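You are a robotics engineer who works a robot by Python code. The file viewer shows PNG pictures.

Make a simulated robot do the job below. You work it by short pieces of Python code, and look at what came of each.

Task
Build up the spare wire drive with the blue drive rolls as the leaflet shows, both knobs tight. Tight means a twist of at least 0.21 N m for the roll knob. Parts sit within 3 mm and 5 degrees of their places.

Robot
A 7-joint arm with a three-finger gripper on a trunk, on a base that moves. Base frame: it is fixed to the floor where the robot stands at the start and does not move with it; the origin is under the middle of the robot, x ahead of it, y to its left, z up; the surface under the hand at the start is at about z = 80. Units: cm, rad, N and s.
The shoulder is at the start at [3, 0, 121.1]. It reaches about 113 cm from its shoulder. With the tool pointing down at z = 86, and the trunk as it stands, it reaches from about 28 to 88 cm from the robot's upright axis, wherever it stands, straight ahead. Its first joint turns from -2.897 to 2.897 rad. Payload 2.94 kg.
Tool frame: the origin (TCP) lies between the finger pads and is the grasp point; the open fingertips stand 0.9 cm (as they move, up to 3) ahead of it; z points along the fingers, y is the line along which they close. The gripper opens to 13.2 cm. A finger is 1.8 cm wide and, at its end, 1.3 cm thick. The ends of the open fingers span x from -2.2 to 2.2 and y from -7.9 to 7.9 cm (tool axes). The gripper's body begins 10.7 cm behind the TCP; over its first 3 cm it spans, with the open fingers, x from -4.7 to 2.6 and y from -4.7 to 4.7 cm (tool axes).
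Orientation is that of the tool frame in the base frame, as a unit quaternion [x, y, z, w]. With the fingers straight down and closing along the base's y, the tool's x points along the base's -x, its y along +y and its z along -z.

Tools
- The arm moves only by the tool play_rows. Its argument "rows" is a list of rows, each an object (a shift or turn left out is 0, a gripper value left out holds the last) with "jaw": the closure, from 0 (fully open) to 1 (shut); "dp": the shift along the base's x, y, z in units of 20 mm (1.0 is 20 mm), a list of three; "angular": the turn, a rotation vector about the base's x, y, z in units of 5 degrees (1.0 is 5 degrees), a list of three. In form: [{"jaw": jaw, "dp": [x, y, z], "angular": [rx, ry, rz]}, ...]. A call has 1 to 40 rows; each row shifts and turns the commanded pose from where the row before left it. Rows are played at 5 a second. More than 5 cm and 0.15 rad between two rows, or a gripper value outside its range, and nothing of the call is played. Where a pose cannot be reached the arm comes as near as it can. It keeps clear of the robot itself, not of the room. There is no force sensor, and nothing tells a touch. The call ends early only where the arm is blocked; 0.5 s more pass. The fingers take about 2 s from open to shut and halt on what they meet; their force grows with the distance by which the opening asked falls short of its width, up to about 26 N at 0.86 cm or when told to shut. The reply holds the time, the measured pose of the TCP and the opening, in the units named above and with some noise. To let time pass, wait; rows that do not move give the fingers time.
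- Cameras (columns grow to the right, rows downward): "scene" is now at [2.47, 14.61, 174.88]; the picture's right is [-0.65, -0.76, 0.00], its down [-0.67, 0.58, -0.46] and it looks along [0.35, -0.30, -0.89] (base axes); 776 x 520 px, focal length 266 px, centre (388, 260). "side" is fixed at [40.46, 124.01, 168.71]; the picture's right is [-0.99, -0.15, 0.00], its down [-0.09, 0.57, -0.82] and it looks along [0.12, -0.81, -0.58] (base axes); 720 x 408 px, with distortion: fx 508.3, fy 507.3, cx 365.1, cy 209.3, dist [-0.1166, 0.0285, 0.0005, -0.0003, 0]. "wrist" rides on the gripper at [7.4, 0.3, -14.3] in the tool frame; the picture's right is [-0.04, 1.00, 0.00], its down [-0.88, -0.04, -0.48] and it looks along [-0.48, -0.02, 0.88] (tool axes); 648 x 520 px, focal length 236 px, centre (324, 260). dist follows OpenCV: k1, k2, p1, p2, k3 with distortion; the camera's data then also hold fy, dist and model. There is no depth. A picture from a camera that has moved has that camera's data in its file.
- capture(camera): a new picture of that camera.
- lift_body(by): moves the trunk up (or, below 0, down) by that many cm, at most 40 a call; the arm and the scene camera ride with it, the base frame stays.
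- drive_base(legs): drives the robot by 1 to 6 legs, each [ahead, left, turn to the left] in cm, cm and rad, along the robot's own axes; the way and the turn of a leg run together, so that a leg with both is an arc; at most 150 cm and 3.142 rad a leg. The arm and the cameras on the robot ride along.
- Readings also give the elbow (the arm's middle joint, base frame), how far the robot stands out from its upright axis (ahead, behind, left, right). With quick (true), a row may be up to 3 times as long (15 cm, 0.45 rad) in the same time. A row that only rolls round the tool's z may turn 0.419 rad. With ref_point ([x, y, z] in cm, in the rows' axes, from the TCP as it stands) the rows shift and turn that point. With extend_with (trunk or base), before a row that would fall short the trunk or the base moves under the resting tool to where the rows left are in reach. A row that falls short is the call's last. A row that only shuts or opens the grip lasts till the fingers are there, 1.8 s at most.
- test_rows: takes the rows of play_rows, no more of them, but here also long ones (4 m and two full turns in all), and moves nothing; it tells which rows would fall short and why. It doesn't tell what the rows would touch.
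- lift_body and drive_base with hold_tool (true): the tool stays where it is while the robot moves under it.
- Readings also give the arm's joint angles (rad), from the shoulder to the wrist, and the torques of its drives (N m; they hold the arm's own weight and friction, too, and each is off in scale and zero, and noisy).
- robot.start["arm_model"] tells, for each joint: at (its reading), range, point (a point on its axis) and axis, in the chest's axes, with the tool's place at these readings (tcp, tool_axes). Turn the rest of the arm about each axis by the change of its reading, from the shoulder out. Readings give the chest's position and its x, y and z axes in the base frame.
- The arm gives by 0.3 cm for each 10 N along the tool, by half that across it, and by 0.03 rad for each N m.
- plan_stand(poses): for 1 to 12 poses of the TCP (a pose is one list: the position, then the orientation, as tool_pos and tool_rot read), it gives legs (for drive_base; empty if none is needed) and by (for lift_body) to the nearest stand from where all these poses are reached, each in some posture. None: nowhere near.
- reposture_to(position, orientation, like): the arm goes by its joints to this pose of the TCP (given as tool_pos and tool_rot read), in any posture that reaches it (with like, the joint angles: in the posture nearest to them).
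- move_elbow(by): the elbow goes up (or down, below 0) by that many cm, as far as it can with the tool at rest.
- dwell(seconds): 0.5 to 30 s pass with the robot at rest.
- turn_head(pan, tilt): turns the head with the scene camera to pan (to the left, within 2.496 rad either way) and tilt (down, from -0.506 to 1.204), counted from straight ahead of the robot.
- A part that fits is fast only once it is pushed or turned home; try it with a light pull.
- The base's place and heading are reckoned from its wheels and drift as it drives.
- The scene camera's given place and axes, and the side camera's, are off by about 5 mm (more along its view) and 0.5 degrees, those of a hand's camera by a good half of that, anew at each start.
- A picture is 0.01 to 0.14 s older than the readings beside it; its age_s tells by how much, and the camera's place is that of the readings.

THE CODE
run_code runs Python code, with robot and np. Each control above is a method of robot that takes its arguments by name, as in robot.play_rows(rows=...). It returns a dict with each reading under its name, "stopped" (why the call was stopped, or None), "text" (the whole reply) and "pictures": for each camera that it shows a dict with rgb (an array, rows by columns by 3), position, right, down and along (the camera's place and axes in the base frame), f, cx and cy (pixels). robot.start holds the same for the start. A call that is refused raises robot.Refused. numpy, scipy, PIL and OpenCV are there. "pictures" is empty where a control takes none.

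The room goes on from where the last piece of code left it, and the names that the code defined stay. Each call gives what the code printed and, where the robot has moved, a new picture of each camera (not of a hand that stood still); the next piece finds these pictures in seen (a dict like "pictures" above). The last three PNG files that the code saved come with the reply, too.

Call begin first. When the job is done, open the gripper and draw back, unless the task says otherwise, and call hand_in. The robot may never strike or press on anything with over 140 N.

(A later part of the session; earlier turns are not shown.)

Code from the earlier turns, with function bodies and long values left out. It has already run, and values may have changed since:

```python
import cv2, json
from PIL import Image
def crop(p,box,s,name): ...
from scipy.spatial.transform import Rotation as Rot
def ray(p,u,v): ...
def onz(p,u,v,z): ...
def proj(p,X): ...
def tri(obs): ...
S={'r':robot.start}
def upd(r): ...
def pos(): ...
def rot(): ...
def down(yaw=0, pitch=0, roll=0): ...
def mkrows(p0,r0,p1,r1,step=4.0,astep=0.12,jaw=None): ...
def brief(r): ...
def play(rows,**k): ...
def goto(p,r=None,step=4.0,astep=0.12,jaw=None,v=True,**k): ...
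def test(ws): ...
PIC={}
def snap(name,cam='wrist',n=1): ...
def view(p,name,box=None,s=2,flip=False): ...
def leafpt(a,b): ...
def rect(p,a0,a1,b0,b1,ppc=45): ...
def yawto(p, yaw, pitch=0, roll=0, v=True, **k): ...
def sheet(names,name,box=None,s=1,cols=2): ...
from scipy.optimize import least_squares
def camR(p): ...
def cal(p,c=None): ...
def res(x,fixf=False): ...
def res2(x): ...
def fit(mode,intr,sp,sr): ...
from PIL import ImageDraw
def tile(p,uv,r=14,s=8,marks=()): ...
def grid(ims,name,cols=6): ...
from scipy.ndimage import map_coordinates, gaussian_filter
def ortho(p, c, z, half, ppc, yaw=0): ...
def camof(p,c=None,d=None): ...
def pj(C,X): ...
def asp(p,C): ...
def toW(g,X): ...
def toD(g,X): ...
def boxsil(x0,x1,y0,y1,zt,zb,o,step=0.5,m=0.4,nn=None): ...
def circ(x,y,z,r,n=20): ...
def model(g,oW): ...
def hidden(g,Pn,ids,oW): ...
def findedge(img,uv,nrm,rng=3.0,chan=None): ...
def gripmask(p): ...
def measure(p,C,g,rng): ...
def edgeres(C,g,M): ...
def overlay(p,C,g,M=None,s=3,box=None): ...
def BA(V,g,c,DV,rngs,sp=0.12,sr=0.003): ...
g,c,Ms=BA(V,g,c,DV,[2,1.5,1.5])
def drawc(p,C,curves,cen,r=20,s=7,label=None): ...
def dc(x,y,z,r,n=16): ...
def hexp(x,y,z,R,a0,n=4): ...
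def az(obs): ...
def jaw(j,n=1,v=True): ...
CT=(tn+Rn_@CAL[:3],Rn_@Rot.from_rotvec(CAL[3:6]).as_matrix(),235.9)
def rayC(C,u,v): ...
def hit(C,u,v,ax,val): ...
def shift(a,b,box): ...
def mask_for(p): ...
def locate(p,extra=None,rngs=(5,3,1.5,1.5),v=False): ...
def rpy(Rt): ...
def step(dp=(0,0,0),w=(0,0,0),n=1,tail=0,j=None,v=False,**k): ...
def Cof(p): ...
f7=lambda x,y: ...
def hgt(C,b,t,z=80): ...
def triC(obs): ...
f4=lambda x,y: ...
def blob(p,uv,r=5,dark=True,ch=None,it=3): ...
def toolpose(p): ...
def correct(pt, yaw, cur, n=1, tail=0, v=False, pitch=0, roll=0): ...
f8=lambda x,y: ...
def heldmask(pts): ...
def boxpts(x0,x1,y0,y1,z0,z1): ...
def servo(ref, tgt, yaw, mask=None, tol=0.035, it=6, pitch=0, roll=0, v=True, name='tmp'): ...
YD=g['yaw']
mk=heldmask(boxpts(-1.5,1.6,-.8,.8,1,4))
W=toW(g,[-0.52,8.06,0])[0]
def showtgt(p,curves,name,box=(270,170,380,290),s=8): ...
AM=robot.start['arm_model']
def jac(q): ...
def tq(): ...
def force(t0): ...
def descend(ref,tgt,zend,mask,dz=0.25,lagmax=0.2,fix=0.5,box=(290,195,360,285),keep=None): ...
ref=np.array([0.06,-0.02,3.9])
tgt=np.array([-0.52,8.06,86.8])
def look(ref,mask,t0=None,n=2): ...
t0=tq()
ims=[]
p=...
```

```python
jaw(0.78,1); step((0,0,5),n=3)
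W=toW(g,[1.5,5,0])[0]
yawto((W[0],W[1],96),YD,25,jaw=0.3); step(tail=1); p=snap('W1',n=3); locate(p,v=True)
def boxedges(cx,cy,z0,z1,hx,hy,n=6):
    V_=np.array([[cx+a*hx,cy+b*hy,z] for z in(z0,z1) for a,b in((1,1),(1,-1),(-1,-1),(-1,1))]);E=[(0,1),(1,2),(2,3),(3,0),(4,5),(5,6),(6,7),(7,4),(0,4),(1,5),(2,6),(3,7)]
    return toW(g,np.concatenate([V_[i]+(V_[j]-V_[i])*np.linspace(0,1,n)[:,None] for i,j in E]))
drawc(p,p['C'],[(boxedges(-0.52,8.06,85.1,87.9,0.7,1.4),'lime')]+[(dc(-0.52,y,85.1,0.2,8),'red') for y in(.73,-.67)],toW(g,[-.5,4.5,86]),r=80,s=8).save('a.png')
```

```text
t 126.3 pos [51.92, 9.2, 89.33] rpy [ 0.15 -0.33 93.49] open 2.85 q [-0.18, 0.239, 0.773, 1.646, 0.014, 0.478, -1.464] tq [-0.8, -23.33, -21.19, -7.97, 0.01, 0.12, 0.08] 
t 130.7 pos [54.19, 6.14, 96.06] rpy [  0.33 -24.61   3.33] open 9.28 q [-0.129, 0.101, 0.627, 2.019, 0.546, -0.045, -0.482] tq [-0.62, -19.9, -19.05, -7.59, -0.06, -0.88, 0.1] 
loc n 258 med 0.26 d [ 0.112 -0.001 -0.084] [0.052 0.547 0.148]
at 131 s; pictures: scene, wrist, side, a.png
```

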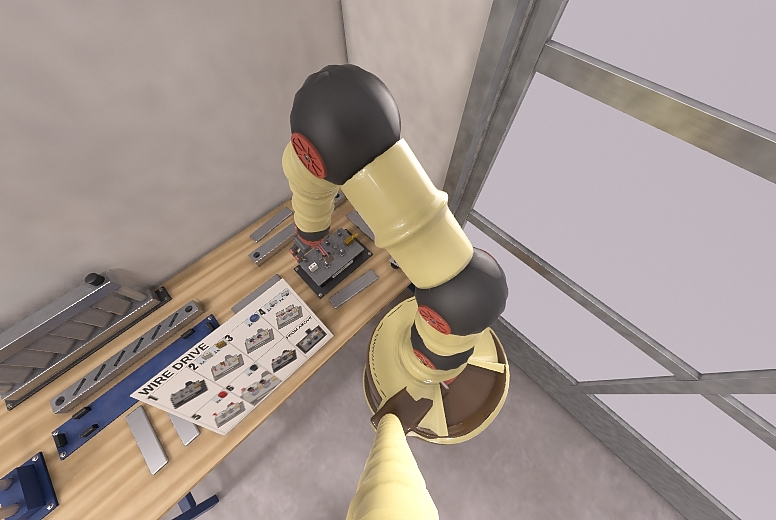

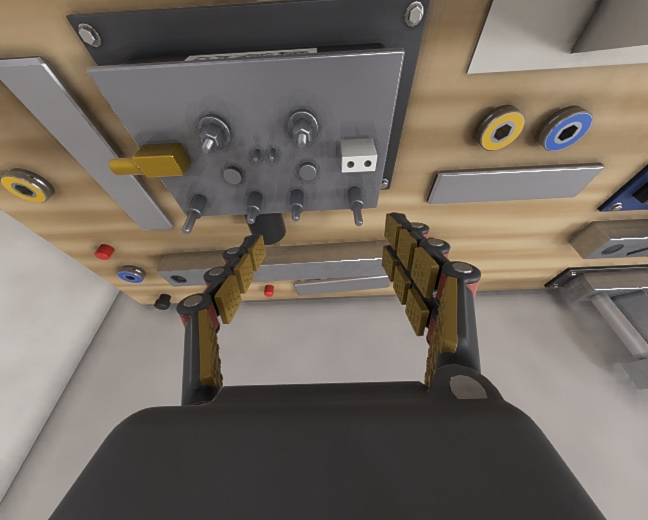

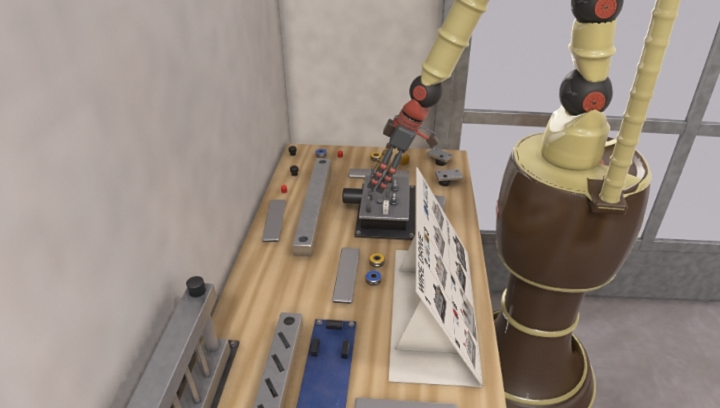

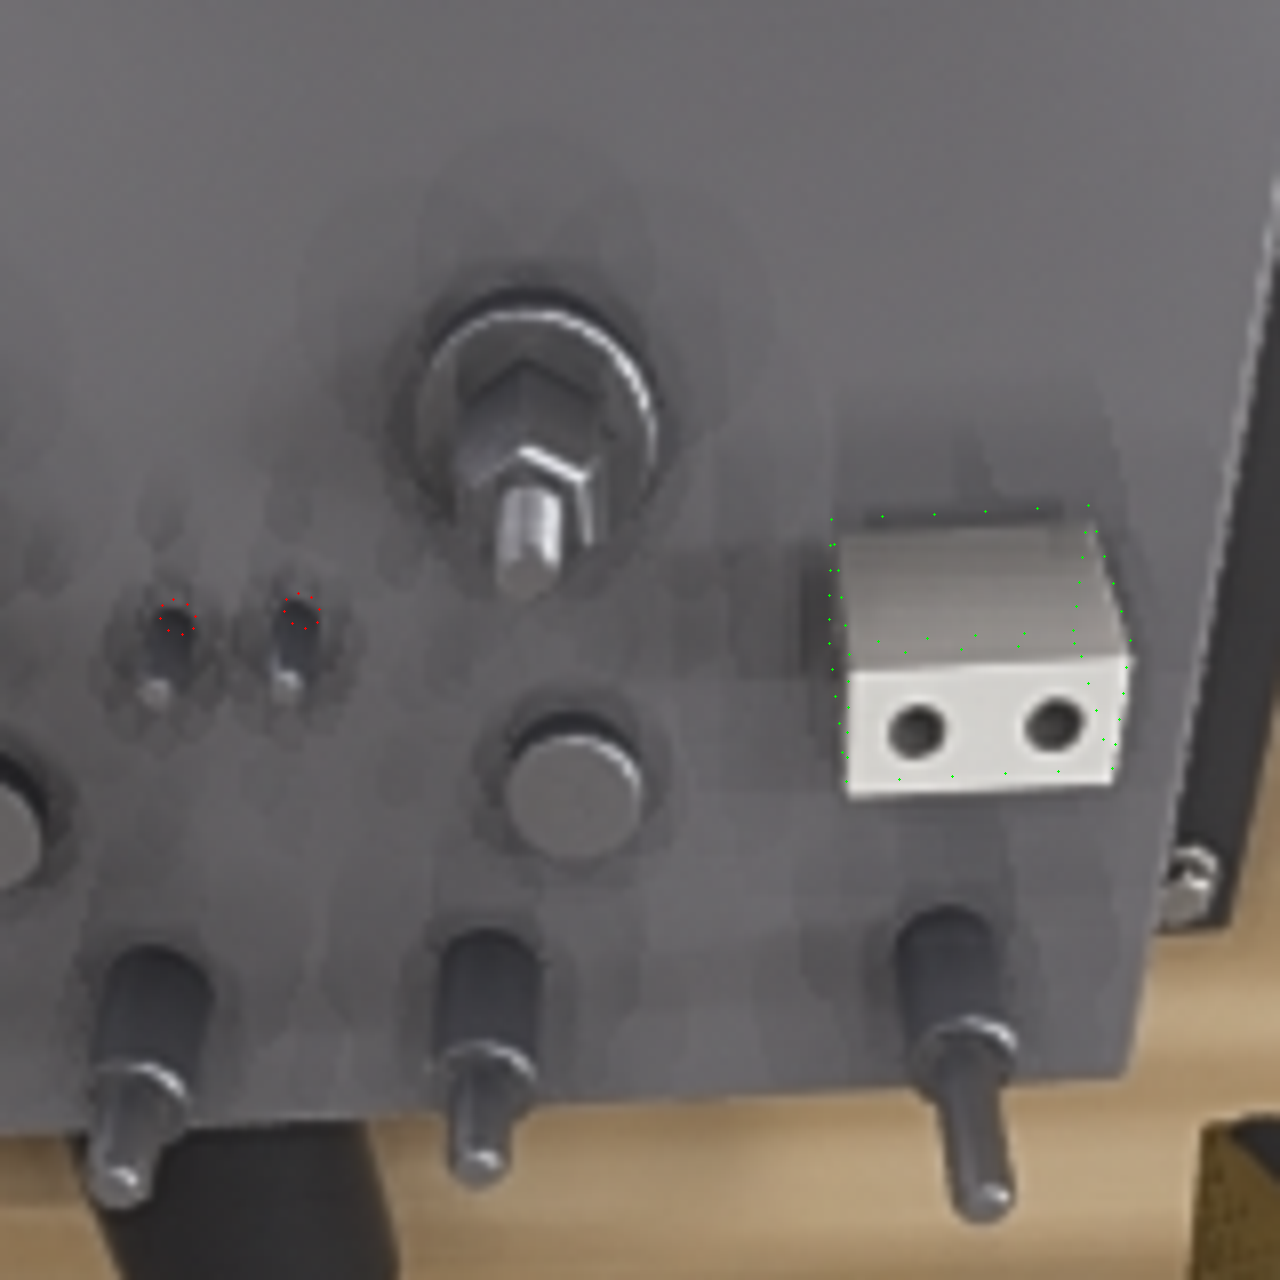

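```python
yawto((52,-5,98),10,0,jaw=0.65); yawto((49.6,-28,96),51); yawto((49.6,-28,88.5),51); step(tail=1)
p=snap('B1',n=3);C=Cof(p)
ua,ub=pj(C,[[49.14,-28.558,82.7],[50.019,-27.468,82.7]])
ua,ub=blob(p,ua,5,ch=(.5,.5,0)),blob(p,ub,5,ch=(.5,.5,0))
a=hit(C,*ua,2,82.75);b=hit(C,*ub,2,82.75)
cen=(a+b)/2;yw=np.degrees(np.arctan2(*(b-a)[1::-1]));print(a,b,np.linalg.norm(a-b),yw)
showtgt(p,[(C,np.array([a,b]),'lime')],'a.png',(270,170,380,290))
```

```text
t 133.7 pos [51.99, -5.36, 98.11] rpy [-0.01 -0.11  9.76] open 4.65 q [0.11, 0.511, -0.059, 2.166, 0.005, 0.518, -0.286] tq [-0.62, -24.9, -16.81, -8.22, 0.09, -0.07, 0.09] 
t 136.1 pos [49.69, -27.81, 96.11] rpy [ 0.05 -0.15 51.08] open 4.65 q [0.545, 0.604, -0.026, 2.004, 0.009, 0.557, -1.442] tq [-0.92, -27.29, -18.66, -8.67, -0.03, 0.09, 0.15] 
t 137.5 pos [49.67, -27.94, 88.31] rpy [ 0.05 -0.15 51.08] open 4.65 q [0.545, 0.717, 0.038, 1.96, 0.01, 0.422, -1.445] tq [-0.89, -28.88, -18.6, -7.23, -0.01, 0.04, 0.08] 
[ 48.928 -28.573  82.75 ] [ 49.795 -27.47   82.75 ] 1.4025013423452553 51.827641036833185
at 139 s; pictures: scene, wrist, side, a.png
```

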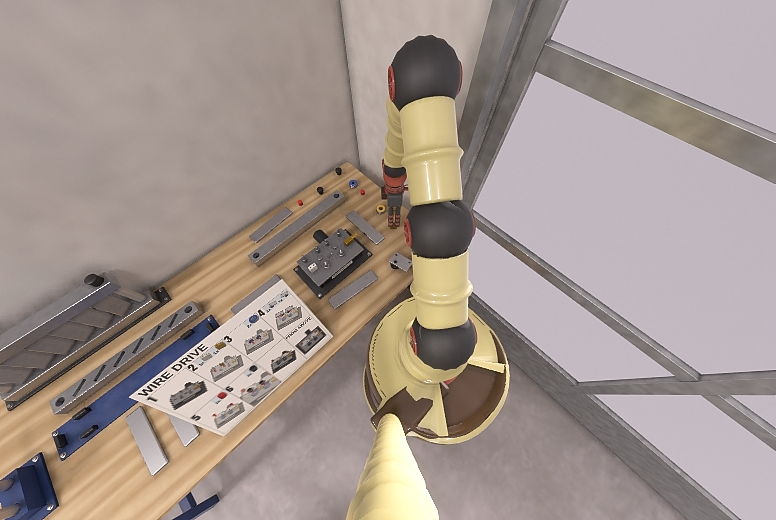

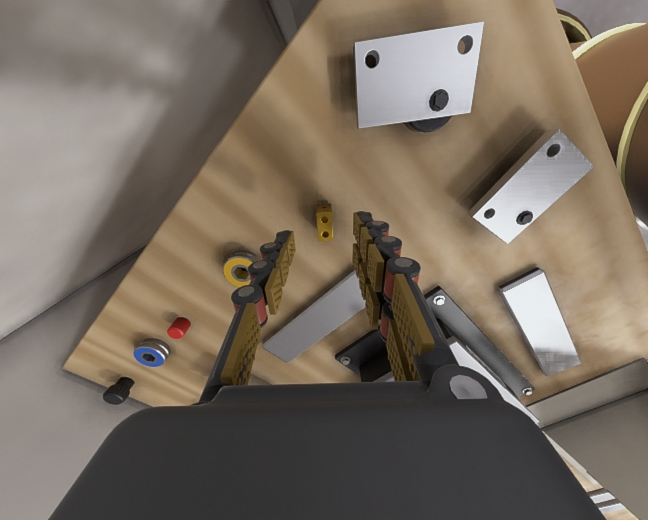

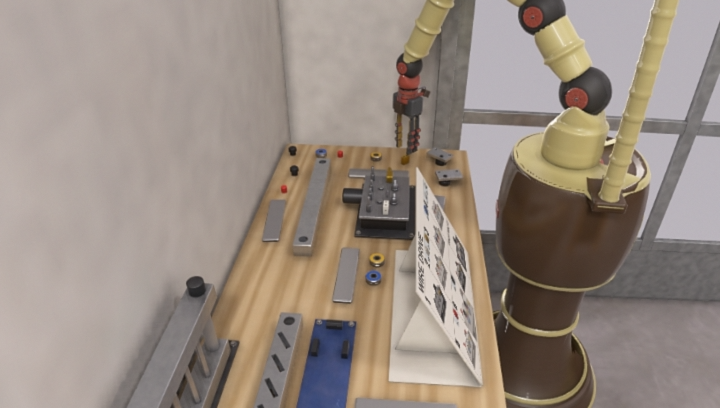

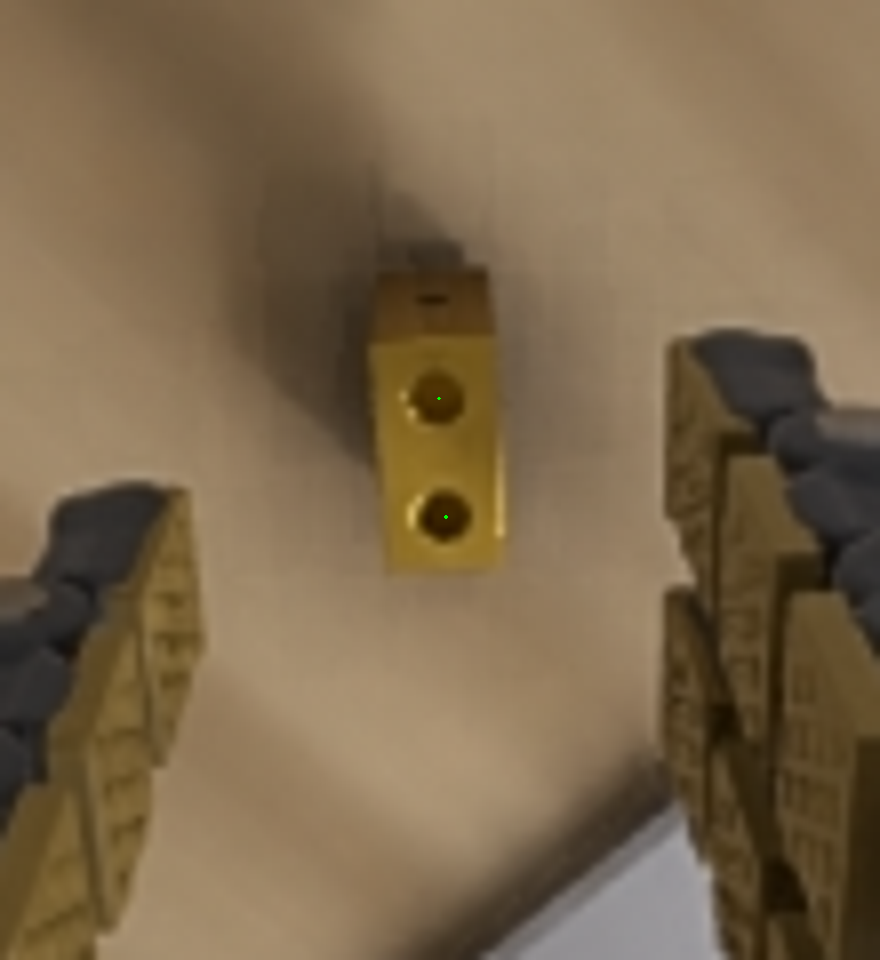

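```python
correct((cen[0],cen[1],86.5),yw,toolpose(p),n=2,v=True); jaw(0.73,v=False)
step((0,0,-2.65),n=3,tail=1,v=True); p=snap('B2',n=2)
for uv in [(323.4,239.9),(323.9,257)]: print(hit(CT,*blob(p,uv,6,ch=(.5,.5,0)),2,1.2))
jaw(0.85,0,v=False);jaw(0.9,0,v=False);jaw(1.0,2); p=snap('B3',n=2)
step((0,0,3),n=3,tail=1,v=True); q=snap('B4',n=3)
sheet(['B2','B4'],'a.png',(280,190,370,300),8)
```

```text
t 139.3 pos [49.51, -28.0, 86.69] rpy [ 0.16 -0.2  51.69] open 4.65 q [0.546, 0.74, 0.052, 1.95, 0.012, 0.398, -1.457] tq [-0.43, -30.19, -18.9, -6.44, 0.08, 0.02, 0.1] 
t 141.7 pos [49.53, -27.91, 84.06] rpy [-0.05  0.15 51.59] open 3.53 q [0.543, 0.782, 0.073, 1.93, -0.003, 0.351, -1.438] tq [-0.34, -29.21, -18.84, -6.34, 0.08, 0.13, 0.09] 
[ 0.746 -0.058  1.2  ]
[-0.647 -0.05   1.2  ]
t 144.7 pos [49.46, -27.98, 84.04] rpy [-0.16  0.2  51.59] open 1.42 q [0.543, 0.782, 0.075, 1.929, -0.003, 0.351, -1.44] tq [-0.81, -30.19, -18.95, -6.25, 0.02, 0.02, 0.1] 
t 145.7 pos [49.46, -28.06, 86.92] rpy [-0.16  0.2  51.59] open 1.42 q [0.543, 0.728, 0.063, 1.95, -0.003, 0.394, -1.44] tq [-0.72, -28.98, -19.13, -7.07, 0.04, 0.1, 0.1]
at 146 s; pictures: scene, wrist, side, a.png
```

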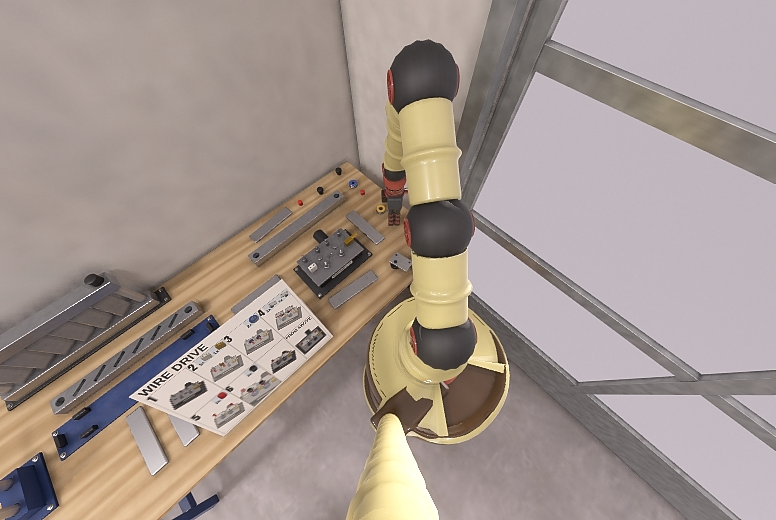

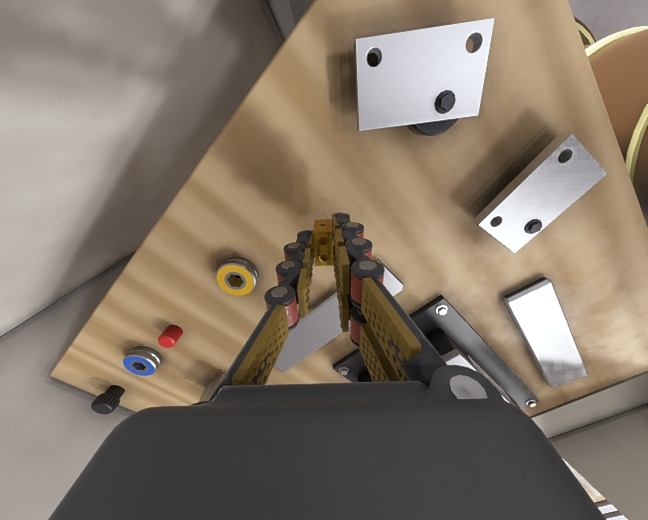

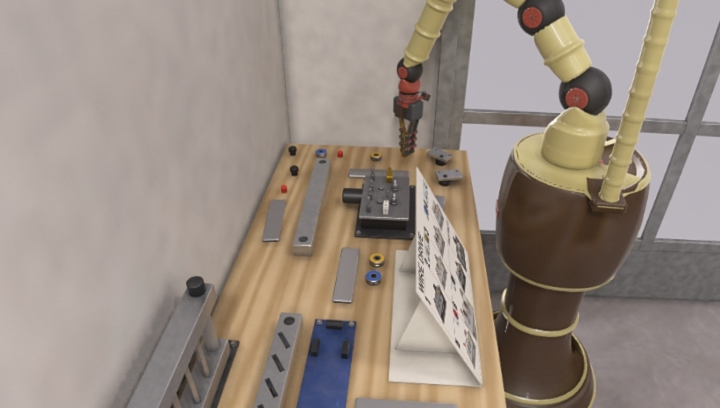

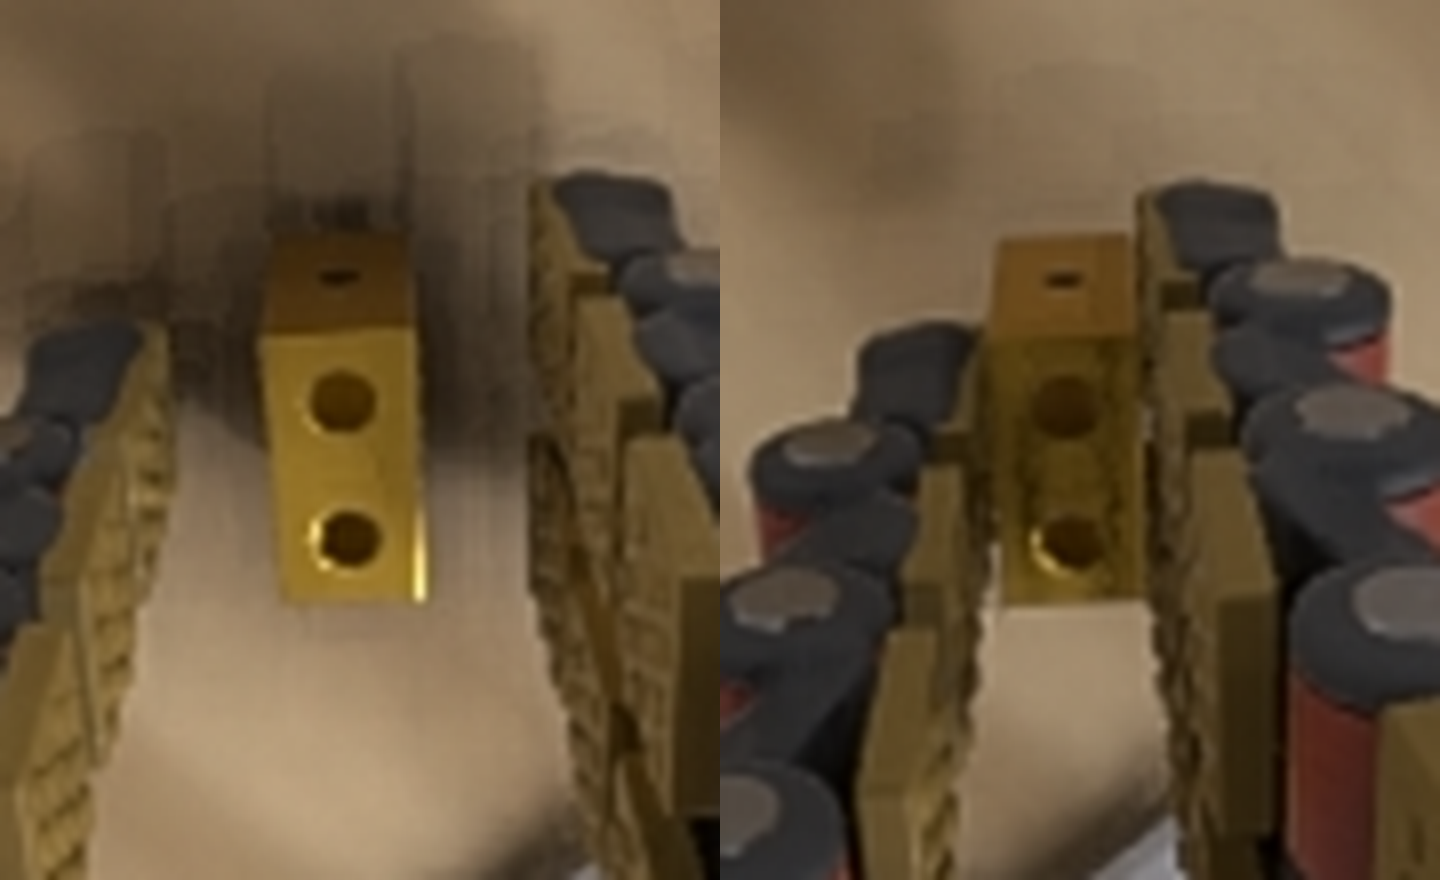

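```python
step((0,0,10),n=3)
ref=np.array([0.04,-0.02,3.9]);tgt=np.array([-5.2,0,86.2]);W=toW(g,tgt)[0]
yawto((W[0],W[1],97),YD+90); goto((W[0],W[1],92),down(YD+90),step=2)
p=servo(ref,tgt,YD+90,mk,tol=0.15,it=3)
p,zc=descend(ref,tgt,84.7,mk,dz=0.25,lagmax=0.18)
step((0,0,4),n=2)
```

```text
t 149.0 pos [47.64, 0.71, 96.75] rpy [ 0.16 -0.01 93.73] open 1.42 q [-0.014, 0.379, 0.122, 2.199, 0.0, 0.44, -1.621] tq [-1.48, -22.07, -17.04, -7.63, -0.06, 0.12, 0.14] 
t 150.7 pos [48.05, 0.62, 92.07] rpy [-0.32  0.17 93.81] open 1.42 q [-0.014, 0.473, 0.171, 2.162, -0.002, 0.325, -1.62] tq [-0.72, -24.27, -16.64, -5.57, -0.11, -0.09, 0.19] 
 err [ 0.361 -0.123  1.893] ang [-0.24  -0.265 -0.051] n 189
 err [-0.205 -0.115  0.067] ang [ 0.043  0.178 -0.081] n 186
 err [0.074 0.014 0.054] ang [ 0.004  0.109 -0.057] n 185
cmd 86.00 z 86.11 lag 0.10 xy [-0.004 -0.053] rpy [ 0.108 -0.048 93.616] F [ 0.1  0.3 -0.7] open 1.42
cmd 85.75 z 85.79 lag 0.04 xy [-0.138  0.03 ] rpy [ 0.138 -0.008 93.58 ] F [-0.2 -0.3 -0.6] open 1.42
cmd 85.50 z 85.53 lag 0.02 xy [-0.03  0.04] rpy [ 0.072 -0.029 93.59 ] F [ 0.2 -0.8 -0.2] open 1.42
cmd 85.25 z 85.52 lag 0.27 xy [-0.038  0.03 ] rpy [-0.035  0.012 93.598] F [-1.9 -0.8  7.8] open 1.42
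at 156 s; pictures: scene, wrist, side, a.png
```

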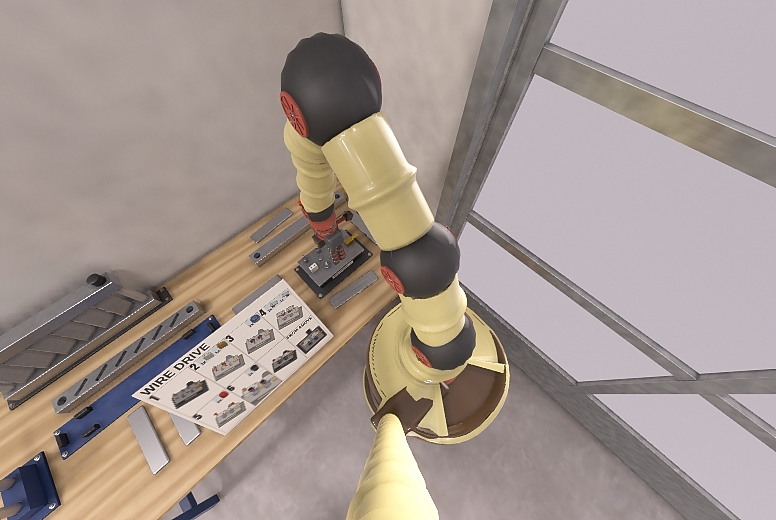

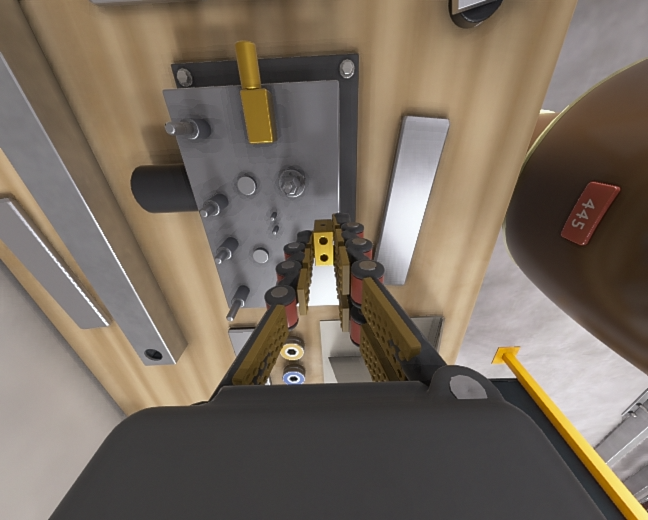

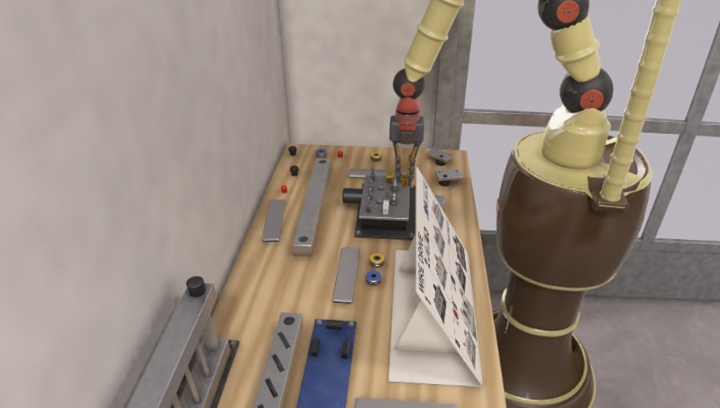

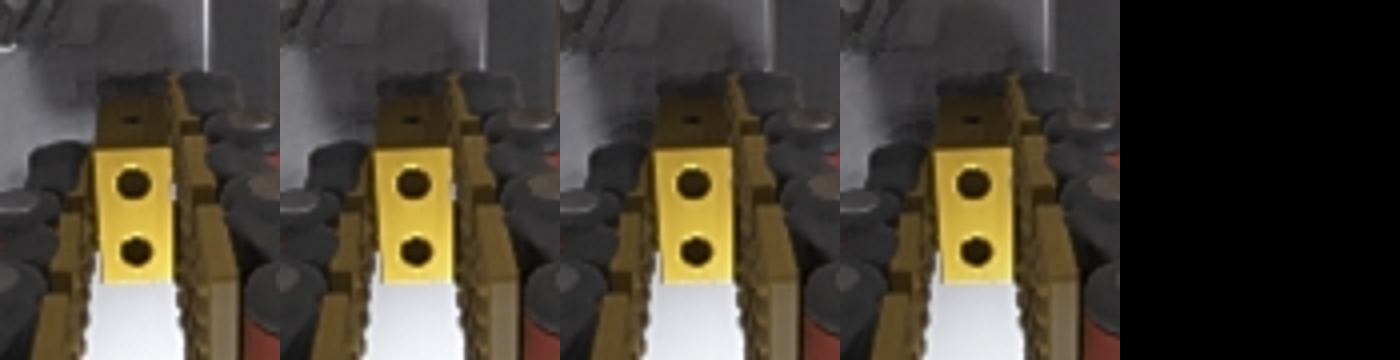

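```python
ref=np.array([0.0,-0.02,4.05]);tgt=np.array([-0.52,0.03,87.0])
W=toW(g,tgt)[0];goto((W[0],W[1],92.5),down(YD+90),step=2)
p=servo(ref,tgt,YD+90,mk,tol=0.045)
p,zc=descend(ref,tgt,84.8,mk,dz=0.25,lagmax=0.3)
```

```text
t 156.9 pos [52.44, 1.0, 92.35] rpy [-0.32  0.01 93.56] open 1.42 q [-0.017, 0.518, 0.159, 2.054, 0.009, 0.4, -1.627] tq [-0.68, -25.92, -18.01, -7.02, 0.1, 0.0, 0.08] 
 err [-0.025 -0.075  1.268] ang [ 0.002 -0.388  0.02 ] n 180
 err [-0.099 -0.005  0.127] ang [-0.321 -0.186  0.099] n 182
 err [ 0.022 -0.029 -0.012] ang [-0.066  0.179  0.071] n 182
cmd 86.74 z 86.72 lag -0.02 xy [-0.045  0.031] rpy [ 0.159  0.024 93.772] F [ 0.2 -0.1 -0.9] open 1.42
cmd 86.49 z 86.42 lag -0.06 xy [-0.003 -0.023] rpy [ 0.23   0.042 93.78 ] F [-1.3 -1.2  0.1] open 1.42
cmd 86.24 z 86.24 lag -0.00 xy [-0.003 -0.025] rpy [ 0.11  -0.183 93.796] F [-1.5 -0.2 -0.6] open 1.42
cmd 85.99 z 85.95 lag -0.04 xy [-0.006 -0.042] rpy [ 0.061 -0.323 93.811] F [-1.8 -1.  -0.5] open 1.42
cmd 85.74 z 85.82 lag 0.08 xy [-0.004 -0.025] rpy [ 0.01  -0.006 93.795] F [-2.  -3.6  0.8] open 1.42
cmd 85.49 z 85.46 lag -0.03 xy [-0.007 -0.025] rpy [ 0.188 -0.082 93.757] F [-3.9 -2.7  0.8] open 1.42
cmd 85.24 z 85.38 lag 0.14 xy [-0.006 -0.026] rpy [ 0.067  0.011 93.766] F [-4.7 -1.6  4.4] open 1.42
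cmd 84.99 z 85.38 lag 0.39 xy [-0.003 -0.02 ] rpy [ 0.111  0.079 93.777] F [-5.7 -5.3  9. ] open 1.42
at 163 s; pictures: scene, wrist, side, a.png
```

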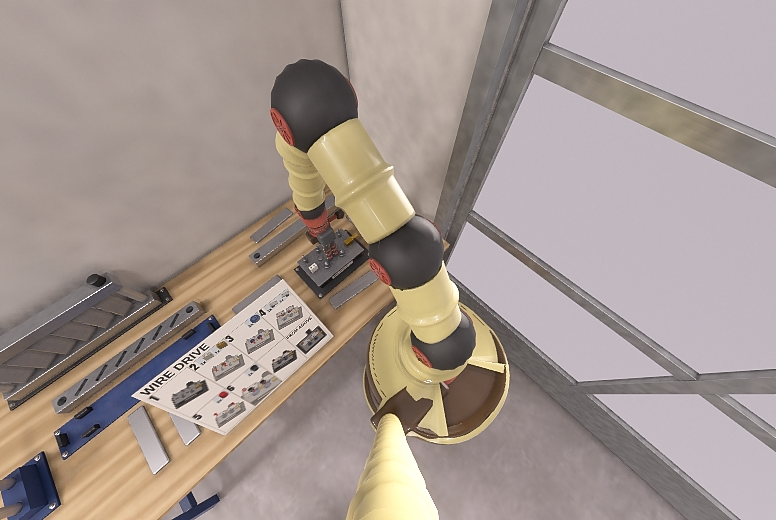

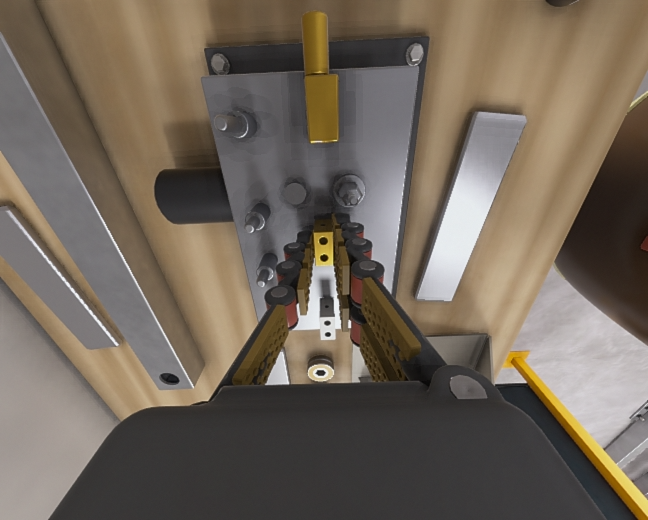

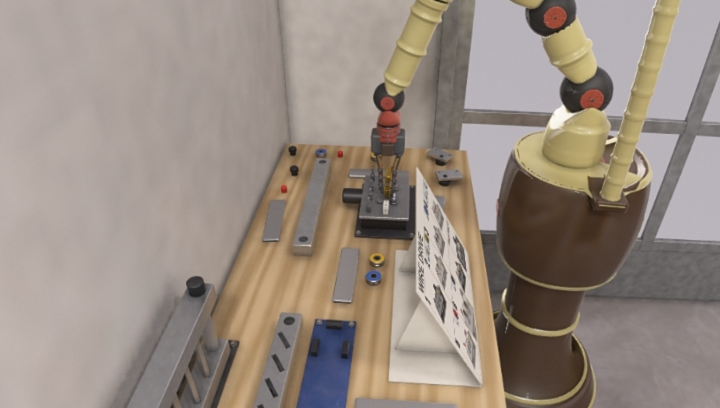

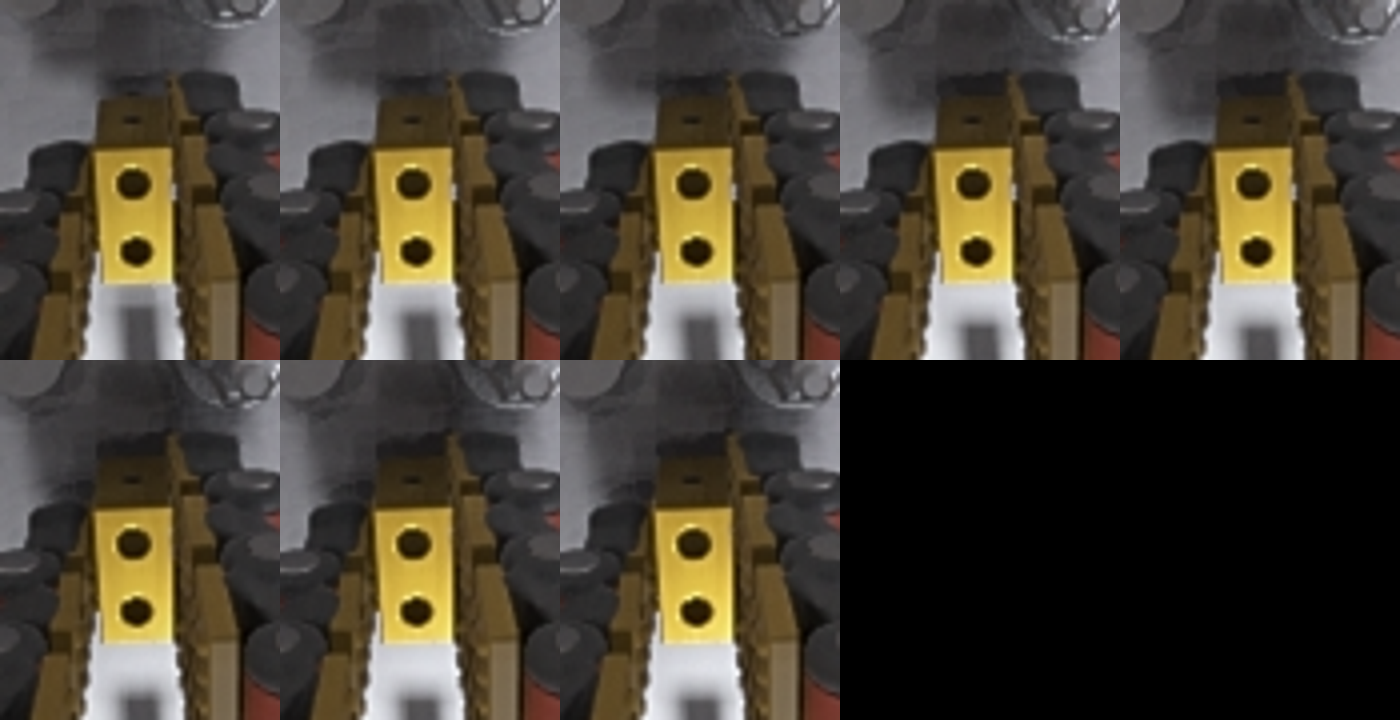

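```python
step((0,0,0.33),tail=1); jaw(0.8,1,v=False); step((0,0,6),n=3)
yawto((57,10,101),YD+90,jaw=0.45); yawto((56,29,99),90); step(tail=1); p=snap('R0',n=3); print(S['r']['elbow'])
view(p,'a.png',(270,130,450,280),6)
```

```text
t 166.7 pos [57.22, 9.88, 101.01] rpy [ 0.    0.   93.73] open 7.16 q [-0.178, 0.478, 0.084, 1.916, 0.005, 0.658, -1.464] tq [-0.44, -26.63, -19.48, -9.44, 0.11, -0.03, 0.08] 
t 168.3 pos [56.01, 28.78, 98.89] rpy [ 0.08 -0.08 90.  ] open 7.16 q [-0.497, 0.59, 0.091, 1.756, 0.003, 0.702, -1.077] tq [-1.06, -28.91, -20.89, -10.13, 0.09, -0.03, 0.1] 
[28.91, 14.28, 154.72]
at 169 s; pictures: scene, wrist, side, a.png
```

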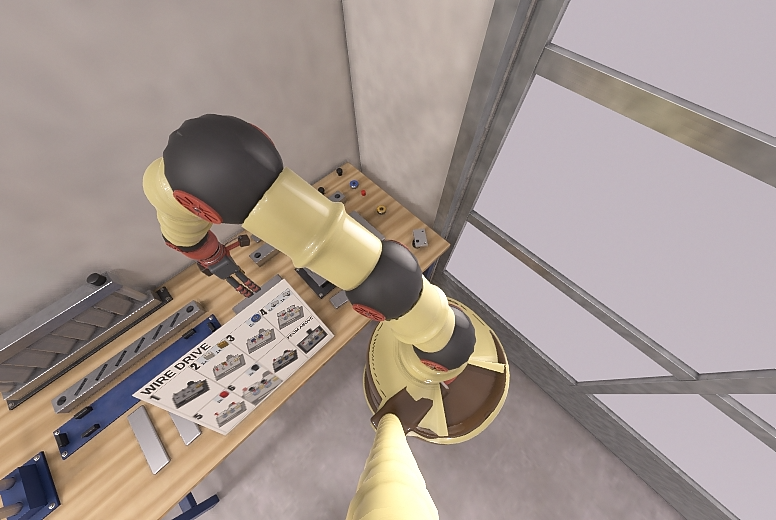

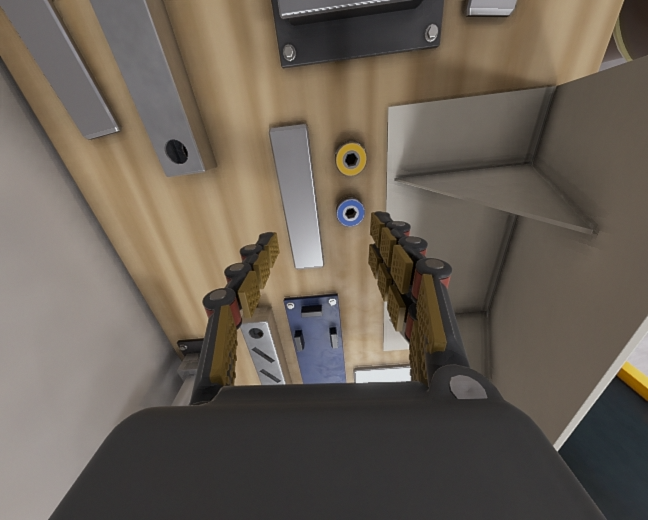

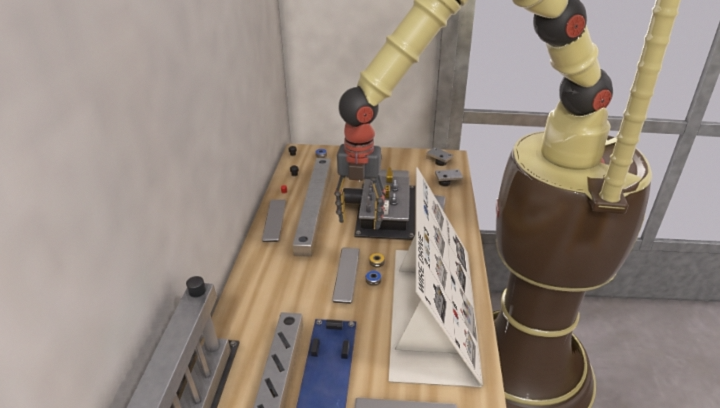

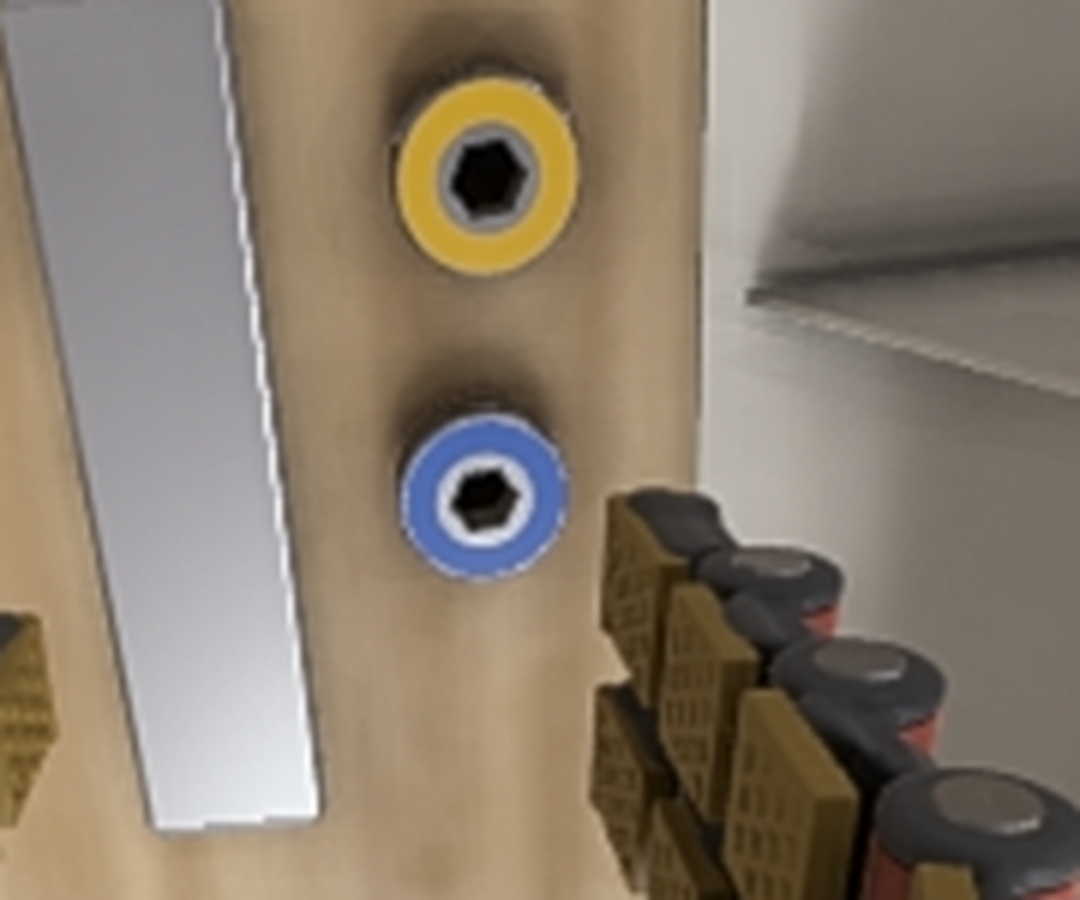

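```python
C=Cof(PIC['R0']);f6=lambda x,y:(270+x/6,130+y/6)
rc=hit(C,*f6(485,498),2,81.6);print(rc,hit(C,*f6(285,500),2,80.5),hit(C,*f6(700,500),2,80.2),hit(C,*f6(750,295),2,80.2))
yawto((rc[0]+0.3,rc[1]+0.5,88.5),90,jaw=0.55,step=2.5); step(tail=1); p=snap('R1',n=4); C=Cof(p)
def fitcirc(p,C,x0,specs,rngs=(4,2,1.5),chan=None,sign=None,mask=None,fixr=False,ax=None):
    # x0=(x,y); specs: list of (z,r,sign); returns x,y,radii. C may be CT (tool frame)
    im=p['rgb'].astype(np.float32)
    if chan is not None: im=(im@np.array(chan,np.float32))[...,None]
    x=np.r_[x0[:2],[s_[1] for s_ in specs]];N=48
    for rng in rngs:
        Ms=[]
        for i,(z,r_,sg) in enumerate(specs):
            Pn,T=circ(x[0],x[1],z,x[2+i],N);uv=pj(C,Pn);tg=pj(C,Pn+.01*T)-uv;tg/=np.linalg.norm(tg,axis=1)[:,None];nr=np.c_[tg[:,1],-tg[:,0]]
            cc=pj(C,[x[0],x[1],z])[0];nr*=np.sign(((uv-cc)*nr).sum(1))[:,None]
            off,mx=findedge(im,uv,nr,rng,sg if chan is not None else None);ok=mx>0.35*np.percentile(mx,75)
            if mask is not None: ok&=mask[uv[:,1].astype(int),uv[:,0].astype(int)]==0
            Ms.append((ok,(uv+nr*off[:,None])[ok],nr[ok]))
        def f(x): return np.concatenate([((pj(C,circ(x[0],x[1],s_[0],x[2+i],N)[0][M[0]])-M[1])*M[2]).sum(1) for i,(s_,M) in enumerate(zip(specs,Ms))]+[(x[2:]-[s_[1] for s_ in specs])*(300 if fixr else 0.1)])
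        r=least_squares(f,x,loss='cauchy',f_scale=0.5);x=r.x
    return x,float(np.median(np.abs(r.fun)))
def hexangle(p,C,x,y,z,r0=0.66,r1=0.86):
    im=p['rgb'].astype(np.float32).mean(2);t=np.linspace(0,2*np.pi,360,endpoint=False);I=0
    for r_ in np.linspace(r0,r1,7):
        uv=pj(C,np.c_[x+r_*np.cos(t),y+r_*np.sin(t),np.full(360,z)]);I=I+map_coordinates(im,[uv[:,1]-.5,uv[:,0]-.5],order=3)
    c6=(-I*np.exp(6j*t)).sum()/360/7;return np.degrees(np.angle(c6))/6,abs(c6)
BLUE=(-1,0,1)
x,m=fitcirc(p,C,rc,[(81.6,1.8,-1),(81.6,1.05,1)],chan=BLUE);print(x,m,hexangle(p,C,x[0],x[1],81.6))
ortho(asp(p,C),x[:2],81.6,3,150).save('a.png')
```

```text
[52.396 31.382 81.6  ] [57.031 31.592 80.5  ] [47.081 32.082 80.2  ] [46.38  27.379 80.2  ]
t 170.3 pos [52.53, 31.93, 88.39] rpy [ 0.16  0.   90.  ] open 5.91 q [-0.571, 0.703, 0.182, 1.742, 0.003, 0.513, -1.005] tq [-0.46, -30.87, -20.45, -7.79, 0.06, -0.02, 0.11] 
[52.249 31.382  1.846  1.1  ] 0.02305840465132349 (np.float64(6.41558925098132), np.float64(15.597909142761337))
at 171 s; pictures: scene, wrist, side, a.png
```

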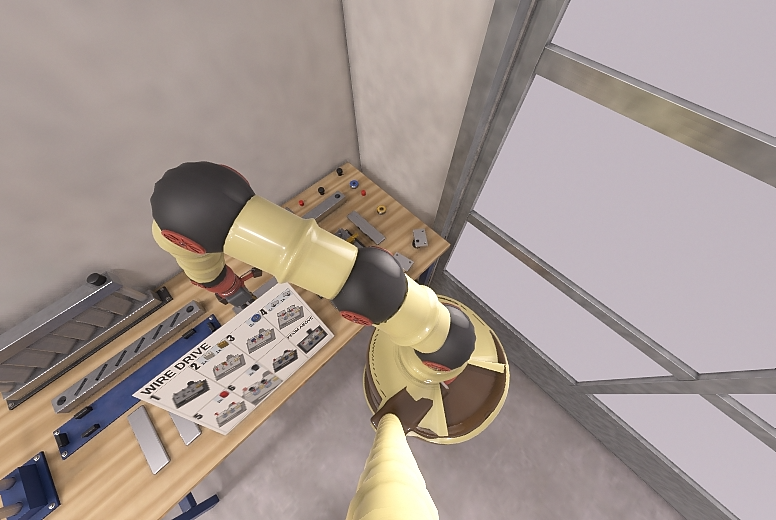

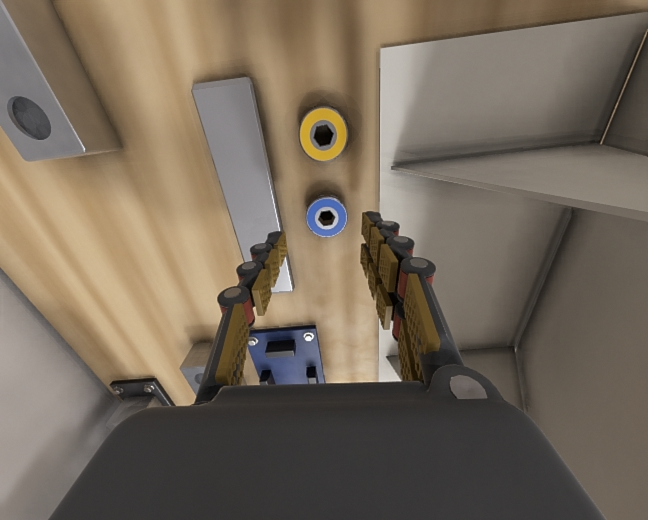

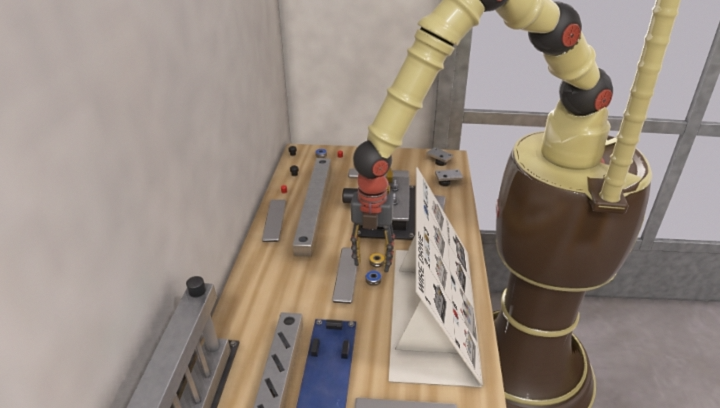

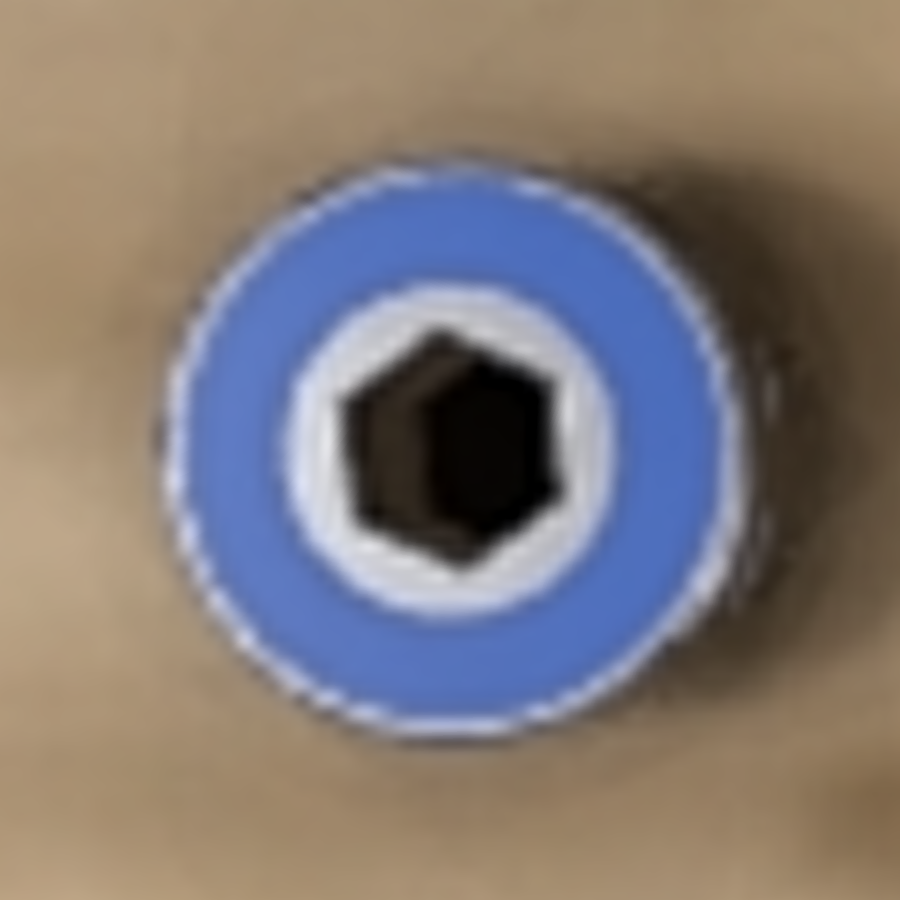

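```python
correct((x[0],x[1],85.5),96.4,toolpose(p),n=2,v=True); jaw(0.6,1)
p=snap('R2',n=3);zt=toolpose(p)[0][2]-81.6
xt,m=fitcirc(p,CT,(0,0),[(zt,1.84,-1),(zt,1.1,1)],chan=BLUE);print(zt,xt,m,hexangle(p,CT,xt[0],xt[1],zt))
d=rot().apply([xt[0],xt[1],0]); step((d[0],d[1],83.3-toolpose(p)[0][2]),n=3,tail=1,v=True)
p=snap('R3',n=3);zt=toolpose(p)[0][2]-81.6
xt,m=fitcirc(p,CT,(0,0),[(zt,1.84,-1),(zt,1.1,1)],chan=BLUE);print(zt,xt,m,hexangle(p,CT,xt[0],xt[1],zt))
view(p,'a.png',(260,180,390,310),7)
```

```text
t 171.6 pos [52.43, 31.49, 85.53] rpy [-0.09 -0.08 96.16] open 5.91 q [-0.567, 0.737, 0.206, 1.735, 0.0, 0.456, -1.112] tq [-1.28, -31.23, -20.13, -7.22, -0.05, -0.03, 0.15] 
t 172.5 pos [52.34, 31.47, 85.69] rpy [ 0.    0.   96.16] open 5.33 q [-0.569, 0.737, 0.204, 1.735, -0.002, 0.459, -1.108] tq [-0.77, -31.09, -20.36, -7.26, 0.0, 0.04, 0.13] 
4.0771518339251 [-0.003  0.014  1.849  1.118] 0.027984124467595205 (np.float64(29.666246580636486), np.float64(17.452210659672353))
t 173.6 pos [52.32, 31.48, 83.27] rpy [ 0.09  0.08 96.16] open 5.33 q [-0.567, 0.773, 0.22, 1.714, -0.002, 0.428, -1.11] tq [-0.91, -31.81, -20.26, -6.84, 0.01, -0.04, 0.11] 
1.6325599969603672 [-0.019 -0.012  1.829  1.111] 0.031162551013443587 (np.float64(29.404471755848963), np.float64(18.33477412889161))
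at 174 s; pictures: scene, wrist, side, a.png
```

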